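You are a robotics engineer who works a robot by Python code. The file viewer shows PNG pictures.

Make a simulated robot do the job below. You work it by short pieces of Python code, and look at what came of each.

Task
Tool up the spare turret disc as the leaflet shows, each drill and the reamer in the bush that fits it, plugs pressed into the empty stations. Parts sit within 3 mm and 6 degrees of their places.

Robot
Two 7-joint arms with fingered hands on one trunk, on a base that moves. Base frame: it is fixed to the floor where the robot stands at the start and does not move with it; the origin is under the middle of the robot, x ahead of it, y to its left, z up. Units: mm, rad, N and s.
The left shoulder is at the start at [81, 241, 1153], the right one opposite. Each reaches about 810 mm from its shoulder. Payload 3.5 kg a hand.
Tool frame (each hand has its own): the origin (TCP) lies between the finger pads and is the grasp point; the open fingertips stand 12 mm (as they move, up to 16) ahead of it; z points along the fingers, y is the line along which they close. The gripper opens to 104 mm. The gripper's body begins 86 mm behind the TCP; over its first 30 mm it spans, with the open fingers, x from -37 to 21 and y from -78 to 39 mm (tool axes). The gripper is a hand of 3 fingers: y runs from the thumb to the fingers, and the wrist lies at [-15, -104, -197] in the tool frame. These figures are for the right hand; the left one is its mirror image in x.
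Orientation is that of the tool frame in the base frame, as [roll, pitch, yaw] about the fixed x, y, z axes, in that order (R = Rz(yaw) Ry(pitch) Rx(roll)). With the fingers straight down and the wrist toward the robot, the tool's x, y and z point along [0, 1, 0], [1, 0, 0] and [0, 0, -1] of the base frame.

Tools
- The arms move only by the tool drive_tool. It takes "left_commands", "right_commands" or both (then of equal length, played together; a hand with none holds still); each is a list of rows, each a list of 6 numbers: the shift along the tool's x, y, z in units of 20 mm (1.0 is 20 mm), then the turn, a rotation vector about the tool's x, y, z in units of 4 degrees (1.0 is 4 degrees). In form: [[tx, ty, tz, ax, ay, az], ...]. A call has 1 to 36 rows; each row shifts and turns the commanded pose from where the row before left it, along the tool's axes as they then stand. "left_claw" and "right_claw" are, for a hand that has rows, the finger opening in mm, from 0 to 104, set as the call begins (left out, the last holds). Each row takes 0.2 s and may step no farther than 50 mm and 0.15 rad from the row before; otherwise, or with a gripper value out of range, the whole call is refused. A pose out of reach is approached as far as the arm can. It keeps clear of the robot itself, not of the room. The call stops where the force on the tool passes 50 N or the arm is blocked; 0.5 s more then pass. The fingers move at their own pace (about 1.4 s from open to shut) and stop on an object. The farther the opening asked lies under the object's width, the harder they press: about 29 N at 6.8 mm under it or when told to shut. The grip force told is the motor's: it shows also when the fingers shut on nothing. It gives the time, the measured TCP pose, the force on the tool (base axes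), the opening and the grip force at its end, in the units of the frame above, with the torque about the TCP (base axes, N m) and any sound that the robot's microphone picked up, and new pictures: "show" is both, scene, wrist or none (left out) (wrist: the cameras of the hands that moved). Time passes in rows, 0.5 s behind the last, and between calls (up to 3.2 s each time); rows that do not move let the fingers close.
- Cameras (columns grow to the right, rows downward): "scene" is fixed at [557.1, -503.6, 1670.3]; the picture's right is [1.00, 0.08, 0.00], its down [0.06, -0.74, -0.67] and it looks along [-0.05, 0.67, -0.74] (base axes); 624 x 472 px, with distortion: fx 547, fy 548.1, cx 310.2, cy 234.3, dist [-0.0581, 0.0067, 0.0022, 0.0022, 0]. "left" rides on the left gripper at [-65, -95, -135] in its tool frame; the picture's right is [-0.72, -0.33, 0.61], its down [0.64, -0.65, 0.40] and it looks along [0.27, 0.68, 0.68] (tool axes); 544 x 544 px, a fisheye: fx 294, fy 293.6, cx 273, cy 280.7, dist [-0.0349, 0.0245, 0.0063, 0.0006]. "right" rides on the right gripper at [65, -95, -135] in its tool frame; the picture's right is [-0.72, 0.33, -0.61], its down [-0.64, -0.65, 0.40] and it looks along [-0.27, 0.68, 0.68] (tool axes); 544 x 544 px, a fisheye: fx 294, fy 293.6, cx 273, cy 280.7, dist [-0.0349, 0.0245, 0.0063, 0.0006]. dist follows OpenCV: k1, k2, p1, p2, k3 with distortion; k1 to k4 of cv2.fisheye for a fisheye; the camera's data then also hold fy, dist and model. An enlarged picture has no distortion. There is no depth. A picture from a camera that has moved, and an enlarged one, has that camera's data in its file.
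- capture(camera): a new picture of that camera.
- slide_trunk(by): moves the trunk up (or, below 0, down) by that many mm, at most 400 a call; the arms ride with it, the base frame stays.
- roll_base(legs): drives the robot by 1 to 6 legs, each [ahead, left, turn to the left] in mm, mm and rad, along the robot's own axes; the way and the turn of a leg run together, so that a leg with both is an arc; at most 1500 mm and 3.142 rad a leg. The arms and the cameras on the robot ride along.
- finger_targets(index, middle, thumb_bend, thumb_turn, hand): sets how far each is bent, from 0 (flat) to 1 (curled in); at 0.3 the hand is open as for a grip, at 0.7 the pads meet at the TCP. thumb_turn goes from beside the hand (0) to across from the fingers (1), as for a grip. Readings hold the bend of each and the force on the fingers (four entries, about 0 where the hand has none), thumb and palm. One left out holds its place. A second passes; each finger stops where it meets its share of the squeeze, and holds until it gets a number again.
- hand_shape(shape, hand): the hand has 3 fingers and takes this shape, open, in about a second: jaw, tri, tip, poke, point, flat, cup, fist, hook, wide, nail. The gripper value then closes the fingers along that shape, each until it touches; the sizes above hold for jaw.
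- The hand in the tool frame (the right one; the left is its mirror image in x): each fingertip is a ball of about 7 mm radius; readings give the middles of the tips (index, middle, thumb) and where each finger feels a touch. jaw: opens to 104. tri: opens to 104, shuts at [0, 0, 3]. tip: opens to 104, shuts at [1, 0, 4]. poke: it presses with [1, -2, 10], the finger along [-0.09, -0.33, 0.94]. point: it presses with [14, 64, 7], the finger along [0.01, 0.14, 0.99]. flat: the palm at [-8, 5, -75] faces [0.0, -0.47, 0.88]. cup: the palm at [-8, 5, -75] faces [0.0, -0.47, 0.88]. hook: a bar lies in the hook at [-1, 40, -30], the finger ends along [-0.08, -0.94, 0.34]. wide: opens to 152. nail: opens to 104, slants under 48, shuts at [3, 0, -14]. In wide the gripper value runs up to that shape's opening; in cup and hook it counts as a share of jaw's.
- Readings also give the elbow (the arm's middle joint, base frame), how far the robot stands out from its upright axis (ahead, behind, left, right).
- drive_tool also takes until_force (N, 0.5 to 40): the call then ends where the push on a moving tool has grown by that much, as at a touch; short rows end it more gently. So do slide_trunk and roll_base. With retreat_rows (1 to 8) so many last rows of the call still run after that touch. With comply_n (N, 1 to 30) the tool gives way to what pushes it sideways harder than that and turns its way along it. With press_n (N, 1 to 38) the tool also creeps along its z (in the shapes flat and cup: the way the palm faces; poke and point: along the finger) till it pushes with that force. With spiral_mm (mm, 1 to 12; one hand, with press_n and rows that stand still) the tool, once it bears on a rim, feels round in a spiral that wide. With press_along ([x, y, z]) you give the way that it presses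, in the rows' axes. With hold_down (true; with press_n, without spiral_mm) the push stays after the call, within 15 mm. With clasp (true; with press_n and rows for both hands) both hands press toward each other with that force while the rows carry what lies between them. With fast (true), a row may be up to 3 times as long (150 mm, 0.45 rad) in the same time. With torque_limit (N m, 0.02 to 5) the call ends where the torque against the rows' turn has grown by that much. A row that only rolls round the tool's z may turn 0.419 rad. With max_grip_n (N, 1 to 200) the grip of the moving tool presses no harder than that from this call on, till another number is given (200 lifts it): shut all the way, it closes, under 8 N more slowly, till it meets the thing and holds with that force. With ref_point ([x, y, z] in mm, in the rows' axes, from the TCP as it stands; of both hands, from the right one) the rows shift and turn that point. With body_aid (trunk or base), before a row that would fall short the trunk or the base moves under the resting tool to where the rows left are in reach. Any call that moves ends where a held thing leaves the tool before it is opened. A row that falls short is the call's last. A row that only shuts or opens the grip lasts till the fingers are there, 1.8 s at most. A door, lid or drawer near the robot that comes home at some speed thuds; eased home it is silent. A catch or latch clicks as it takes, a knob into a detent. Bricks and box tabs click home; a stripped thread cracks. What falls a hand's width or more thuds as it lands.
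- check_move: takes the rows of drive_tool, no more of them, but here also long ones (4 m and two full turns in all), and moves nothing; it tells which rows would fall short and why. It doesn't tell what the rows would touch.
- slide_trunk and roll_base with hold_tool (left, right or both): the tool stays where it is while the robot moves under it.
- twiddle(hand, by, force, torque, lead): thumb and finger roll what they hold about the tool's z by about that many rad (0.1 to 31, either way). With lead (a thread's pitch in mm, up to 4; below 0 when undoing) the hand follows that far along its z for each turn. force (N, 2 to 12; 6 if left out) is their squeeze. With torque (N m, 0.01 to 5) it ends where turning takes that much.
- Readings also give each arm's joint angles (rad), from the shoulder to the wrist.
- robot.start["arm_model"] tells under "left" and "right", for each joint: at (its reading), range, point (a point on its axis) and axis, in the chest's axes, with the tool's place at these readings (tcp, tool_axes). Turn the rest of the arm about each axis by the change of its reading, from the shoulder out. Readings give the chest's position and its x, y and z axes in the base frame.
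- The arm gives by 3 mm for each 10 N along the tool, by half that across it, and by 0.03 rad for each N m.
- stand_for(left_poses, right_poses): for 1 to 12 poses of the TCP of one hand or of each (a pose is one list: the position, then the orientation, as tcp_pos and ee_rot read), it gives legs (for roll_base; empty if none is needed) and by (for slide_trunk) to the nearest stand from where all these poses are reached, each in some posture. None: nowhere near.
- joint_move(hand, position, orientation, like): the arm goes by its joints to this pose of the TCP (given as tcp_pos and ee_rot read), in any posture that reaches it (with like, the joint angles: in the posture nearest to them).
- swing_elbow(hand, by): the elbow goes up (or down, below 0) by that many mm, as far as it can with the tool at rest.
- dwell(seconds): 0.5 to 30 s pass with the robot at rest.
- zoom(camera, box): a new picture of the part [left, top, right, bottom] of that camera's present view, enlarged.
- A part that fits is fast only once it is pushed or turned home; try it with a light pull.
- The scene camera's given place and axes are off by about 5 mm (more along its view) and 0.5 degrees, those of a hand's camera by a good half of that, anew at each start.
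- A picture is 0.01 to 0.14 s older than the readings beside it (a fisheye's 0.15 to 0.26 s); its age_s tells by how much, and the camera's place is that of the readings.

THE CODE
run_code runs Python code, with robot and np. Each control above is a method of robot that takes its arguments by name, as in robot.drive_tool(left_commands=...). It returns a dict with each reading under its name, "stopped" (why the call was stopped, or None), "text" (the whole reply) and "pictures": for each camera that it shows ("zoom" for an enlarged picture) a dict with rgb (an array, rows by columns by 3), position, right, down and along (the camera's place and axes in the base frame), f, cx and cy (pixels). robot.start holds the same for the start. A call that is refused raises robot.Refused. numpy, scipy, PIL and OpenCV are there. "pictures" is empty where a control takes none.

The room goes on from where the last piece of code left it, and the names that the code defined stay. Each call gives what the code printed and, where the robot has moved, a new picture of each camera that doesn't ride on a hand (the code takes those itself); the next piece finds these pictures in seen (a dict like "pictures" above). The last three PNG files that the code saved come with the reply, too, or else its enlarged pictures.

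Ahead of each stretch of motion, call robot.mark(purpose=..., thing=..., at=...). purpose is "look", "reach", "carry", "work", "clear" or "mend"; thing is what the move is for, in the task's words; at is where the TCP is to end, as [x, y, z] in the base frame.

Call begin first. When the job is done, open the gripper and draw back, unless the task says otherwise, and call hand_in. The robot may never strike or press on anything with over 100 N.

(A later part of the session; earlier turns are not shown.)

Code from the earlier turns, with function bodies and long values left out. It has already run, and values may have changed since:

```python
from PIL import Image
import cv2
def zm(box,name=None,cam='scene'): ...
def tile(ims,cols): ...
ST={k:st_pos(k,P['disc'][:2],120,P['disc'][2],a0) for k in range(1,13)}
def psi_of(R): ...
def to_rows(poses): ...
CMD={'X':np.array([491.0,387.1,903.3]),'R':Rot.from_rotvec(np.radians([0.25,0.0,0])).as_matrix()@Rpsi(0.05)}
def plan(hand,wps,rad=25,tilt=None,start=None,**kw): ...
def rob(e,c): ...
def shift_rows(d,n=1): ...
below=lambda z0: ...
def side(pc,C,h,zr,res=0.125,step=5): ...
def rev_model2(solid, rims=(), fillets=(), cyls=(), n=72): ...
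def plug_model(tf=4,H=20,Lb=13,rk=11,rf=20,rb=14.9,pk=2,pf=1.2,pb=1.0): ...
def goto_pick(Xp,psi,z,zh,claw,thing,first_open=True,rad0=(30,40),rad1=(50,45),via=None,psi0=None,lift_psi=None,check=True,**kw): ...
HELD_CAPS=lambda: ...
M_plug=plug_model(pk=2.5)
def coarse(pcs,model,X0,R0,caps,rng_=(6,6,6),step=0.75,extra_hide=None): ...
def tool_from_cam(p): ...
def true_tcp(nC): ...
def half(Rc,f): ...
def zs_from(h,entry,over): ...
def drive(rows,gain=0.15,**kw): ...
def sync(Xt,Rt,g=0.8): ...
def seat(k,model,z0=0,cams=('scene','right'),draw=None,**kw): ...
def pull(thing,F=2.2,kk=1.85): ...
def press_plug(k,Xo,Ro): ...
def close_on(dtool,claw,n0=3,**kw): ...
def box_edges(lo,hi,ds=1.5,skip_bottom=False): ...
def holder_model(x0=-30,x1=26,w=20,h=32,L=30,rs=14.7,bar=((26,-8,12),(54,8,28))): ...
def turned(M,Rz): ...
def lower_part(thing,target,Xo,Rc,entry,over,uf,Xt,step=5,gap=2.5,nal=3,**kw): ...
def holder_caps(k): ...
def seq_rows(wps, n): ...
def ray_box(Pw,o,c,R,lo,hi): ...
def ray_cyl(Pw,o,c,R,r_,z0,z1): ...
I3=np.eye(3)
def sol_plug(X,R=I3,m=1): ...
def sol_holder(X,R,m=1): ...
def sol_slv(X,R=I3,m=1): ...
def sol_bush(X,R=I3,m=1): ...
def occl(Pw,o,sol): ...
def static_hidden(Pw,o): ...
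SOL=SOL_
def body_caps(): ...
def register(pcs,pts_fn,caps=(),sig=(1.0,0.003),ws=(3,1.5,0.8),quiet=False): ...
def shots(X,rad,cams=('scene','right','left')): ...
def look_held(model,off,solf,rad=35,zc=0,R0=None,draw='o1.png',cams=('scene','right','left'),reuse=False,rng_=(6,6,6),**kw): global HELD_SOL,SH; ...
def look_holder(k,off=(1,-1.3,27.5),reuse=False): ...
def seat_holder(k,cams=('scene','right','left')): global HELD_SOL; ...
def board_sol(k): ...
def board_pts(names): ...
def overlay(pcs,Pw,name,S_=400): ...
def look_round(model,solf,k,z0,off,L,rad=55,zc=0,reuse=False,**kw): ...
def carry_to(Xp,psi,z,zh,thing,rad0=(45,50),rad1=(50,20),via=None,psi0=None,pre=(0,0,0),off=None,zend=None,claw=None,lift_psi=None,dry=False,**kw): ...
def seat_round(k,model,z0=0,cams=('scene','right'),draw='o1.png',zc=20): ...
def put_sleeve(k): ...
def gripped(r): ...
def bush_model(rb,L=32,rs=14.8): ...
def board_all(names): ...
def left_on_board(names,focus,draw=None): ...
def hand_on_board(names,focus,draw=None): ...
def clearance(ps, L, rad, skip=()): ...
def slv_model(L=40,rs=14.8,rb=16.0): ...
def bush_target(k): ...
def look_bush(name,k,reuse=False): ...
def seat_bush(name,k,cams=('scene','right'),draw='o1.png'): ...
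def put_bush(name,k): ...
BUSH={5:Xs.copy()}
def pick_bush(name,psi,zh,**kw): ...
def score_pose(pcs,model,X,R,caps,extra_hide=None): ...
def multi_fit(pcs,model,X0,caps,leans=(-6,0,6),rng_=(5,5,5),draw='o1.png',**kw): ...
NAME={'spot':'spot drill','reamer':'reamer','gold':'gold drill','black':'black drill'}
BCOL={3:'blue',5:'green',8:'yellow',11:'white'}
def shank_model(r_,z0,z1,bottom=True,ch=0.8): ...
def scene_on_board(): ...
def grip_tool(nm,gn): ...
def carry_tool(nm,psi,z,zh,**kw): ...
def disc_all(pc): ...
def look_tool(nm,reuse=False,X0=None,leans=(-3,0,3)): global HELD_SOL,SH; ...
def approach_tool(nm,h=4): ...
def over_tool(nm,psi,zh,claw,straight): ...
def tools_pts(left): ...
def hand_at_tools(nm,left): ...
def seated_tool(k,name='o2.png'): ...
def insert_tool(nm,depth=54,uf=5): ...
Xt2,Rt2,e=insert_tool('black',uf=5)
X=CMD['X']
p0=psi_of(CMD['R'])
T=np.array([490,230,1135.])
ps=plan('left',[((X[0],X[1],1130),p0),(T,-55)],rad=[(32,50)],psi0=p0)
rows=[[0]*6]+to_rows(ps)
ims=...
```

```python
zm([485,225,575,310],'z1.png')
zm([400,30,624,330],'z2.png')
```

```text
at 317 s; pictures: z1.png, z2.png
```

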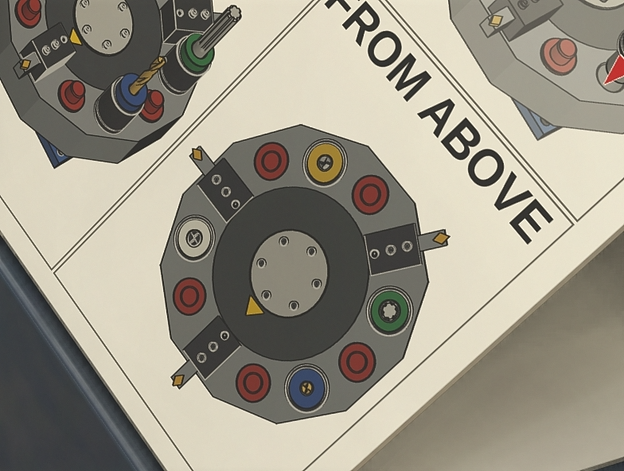

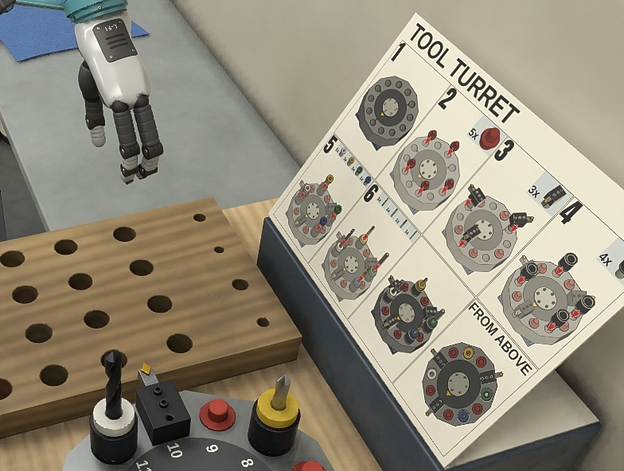

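```python
import io,contextlib
def quiet(f,*a,**k):
    b=io.StringIO()
    with contextlib.redirect_stdout(b):
        try: f(*a,**k)
        except Exception as ex: print('   seat ERR',ex)
    for l in b.getvalue().split('\n'):
        if 'seat' in l or 'fit' in l: print(l)
for k in (2,4,7,9,12): quiet(seat,k,M_plug)
for k in (1,6,10): quiet(seat_holder,k,cams=('scene','right'))
for k in (3,5,8,11):
    keep=list(SOL[k]);quiet(seat_bush,BCOL[k],k);SOL[k]=keep
```

```text
seat ERR need at least one array to concatenate
   seat ERR need at least one array to concatenate
   seat ERR need at least one array to concatenate
   seat ERR need at least one array to concatenate
   seat ERR need at least one array to concatenate
   fit [ 490.83 -113.27  921.51] axis lean(deg) [ 0.84 -1.14] yaw -156.54 [(245, 299), (229, 294)]
   seat 1 [0.18 0.04 0.07] want yaw -157.29
   fit [720.43 -81.27 920.62] axis lean(deg) [ 0.05 -0.94] yaw -5.85 [(230, 250), (103, 127)]
   seat 6 [ 0.05  0.95 -0.82] want yaw -7.29
   fit [554.69  42.64 921.89] axis lean(deg) [0.38 0.17] yaw 112.39 [(197, 247), (121, 150)]
   seat 10 [-0.33 -1.08  0.45] want yaw 112.71
   fit [ 586.7  -186.18  968.47] axis lean(deg) [-0.06 -0.2 ]  [(205, 232), (179, 192)]
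   seat 3 [0.49 0.14 0.23]
   fit [ 697.06 -139.59  968.17] axis lean(deg) [-0.02  0.07]  [(200, 219), (161, 178)]
   seat 5 [ 0.25 -0.29 -0.07]
   fit [674.44  28.98 968.31] axis lean(deg) [-0.3  -0.33]  [(191, 199), (173, 196)]
   seat 8 [0.25 0.33 0.07]
   fit [506.78   5.75 968.33] axis lean(deg) [-0.14 -0.26]  [(206, 223), (131, 174)]
   seat 11 [ 0.41 -0.02  0.1 ]
at 317 s; pictures: o1.png
```

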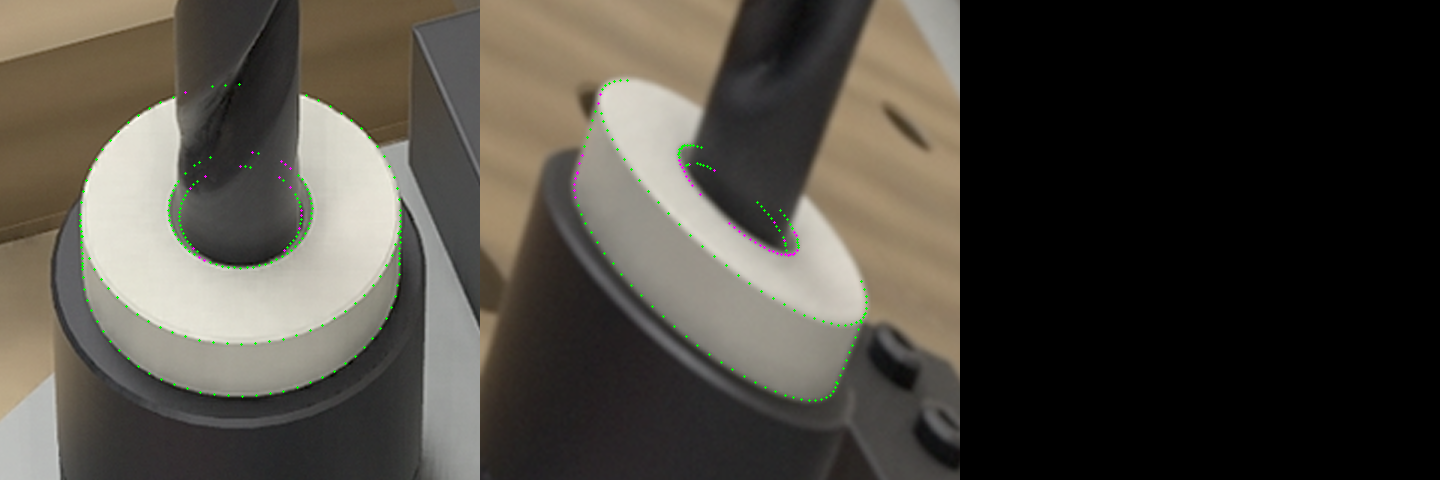

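```python
for k in (2,4,7,9,12): quiet(seat_round,k,M_plug,zc=8)
ims=[]
with contextlib.redirect_stdout(io.StringIO()):
    for k in (2,4,7,9,12):
        S_=shots(ST[k]+[0,0,8],35,cams=('scene','right'))
        ims.append([cv2.resize(S_[c]['rgb'],(360,int(360*S_[c]['rgb'].shape[0]/S_[c]['rgb'].shape[1]))) for c in ('scene','right')])
Image.fromarray(tile([i[0] for i in ims]+[i[1] for i in ims],5)).save('o2.png')
```

```text
fit [ 528.68 -162.63  921.39] axis lean(deg) [0.1  0.58]  [(170, 170), (134, 152)]
   seat 2 [ 0.04 -0.18 -0.04]
   fit [ 647.77 -177.92  921.49] axis lean(deg) [0.19 0.09]  [(168, 169), (113, 139)]
   seat 4 [ 0.1  -0.23  0.05]
   fit [712.18 -20.98 921.45] axis lean(deg) [0.14 0.22]  [(143, 149), (24, 27)]
   seat 7 [ 0.13 -0.32  0.01]
   fit [616.74  51.91 921.24] axis lean(deg) [0.13 0.15]  [(158, 160), (105, 128)]
   seat 9 [ 0.15 -0.14 -0.2 ]
   fit [482.49 -52.29 921.94] axis lean(deg) [-0.34  0.82]  [(159, 162), (63, 70)]
   seat 12 [ 0.18 -0.54  0.5 ]
at 317 s; pictures: o1.png, o2.png
```

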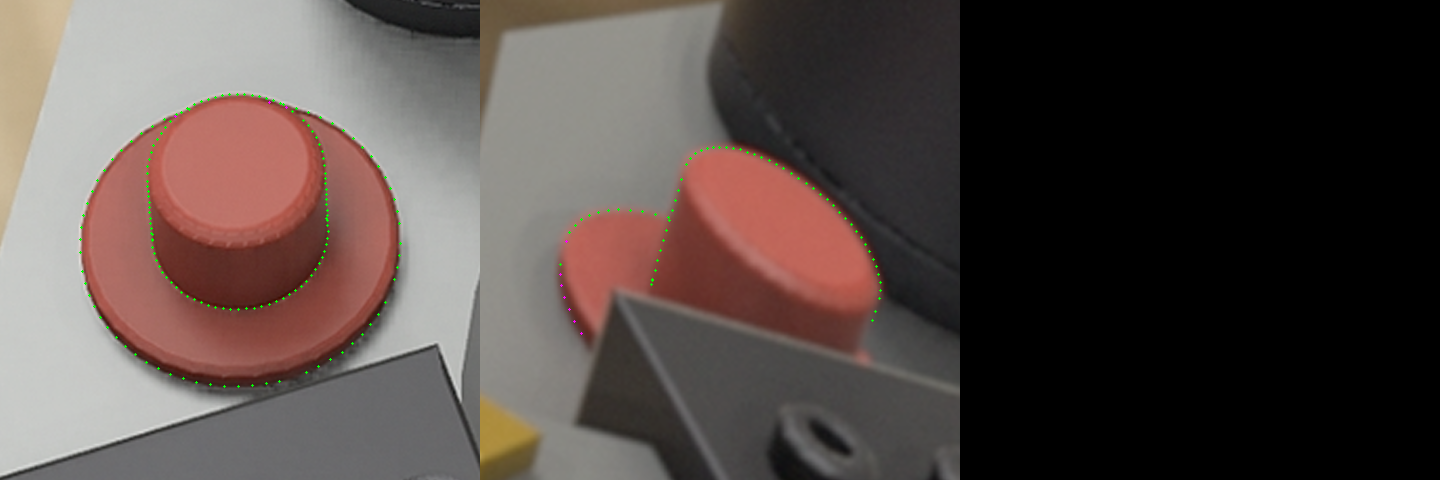

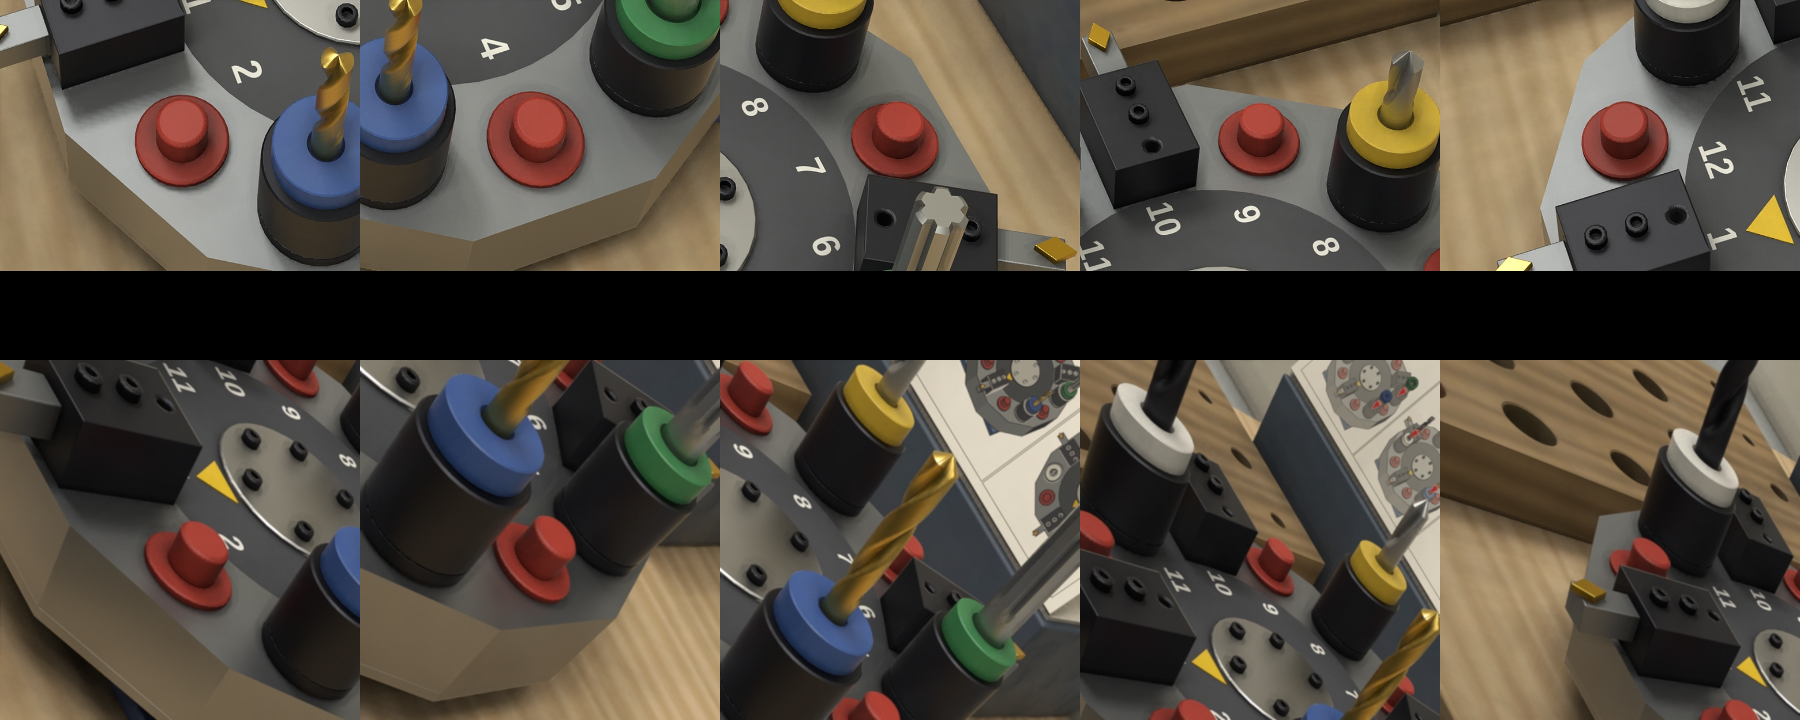

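Request:
hand_in()

```text
Handed in.
```

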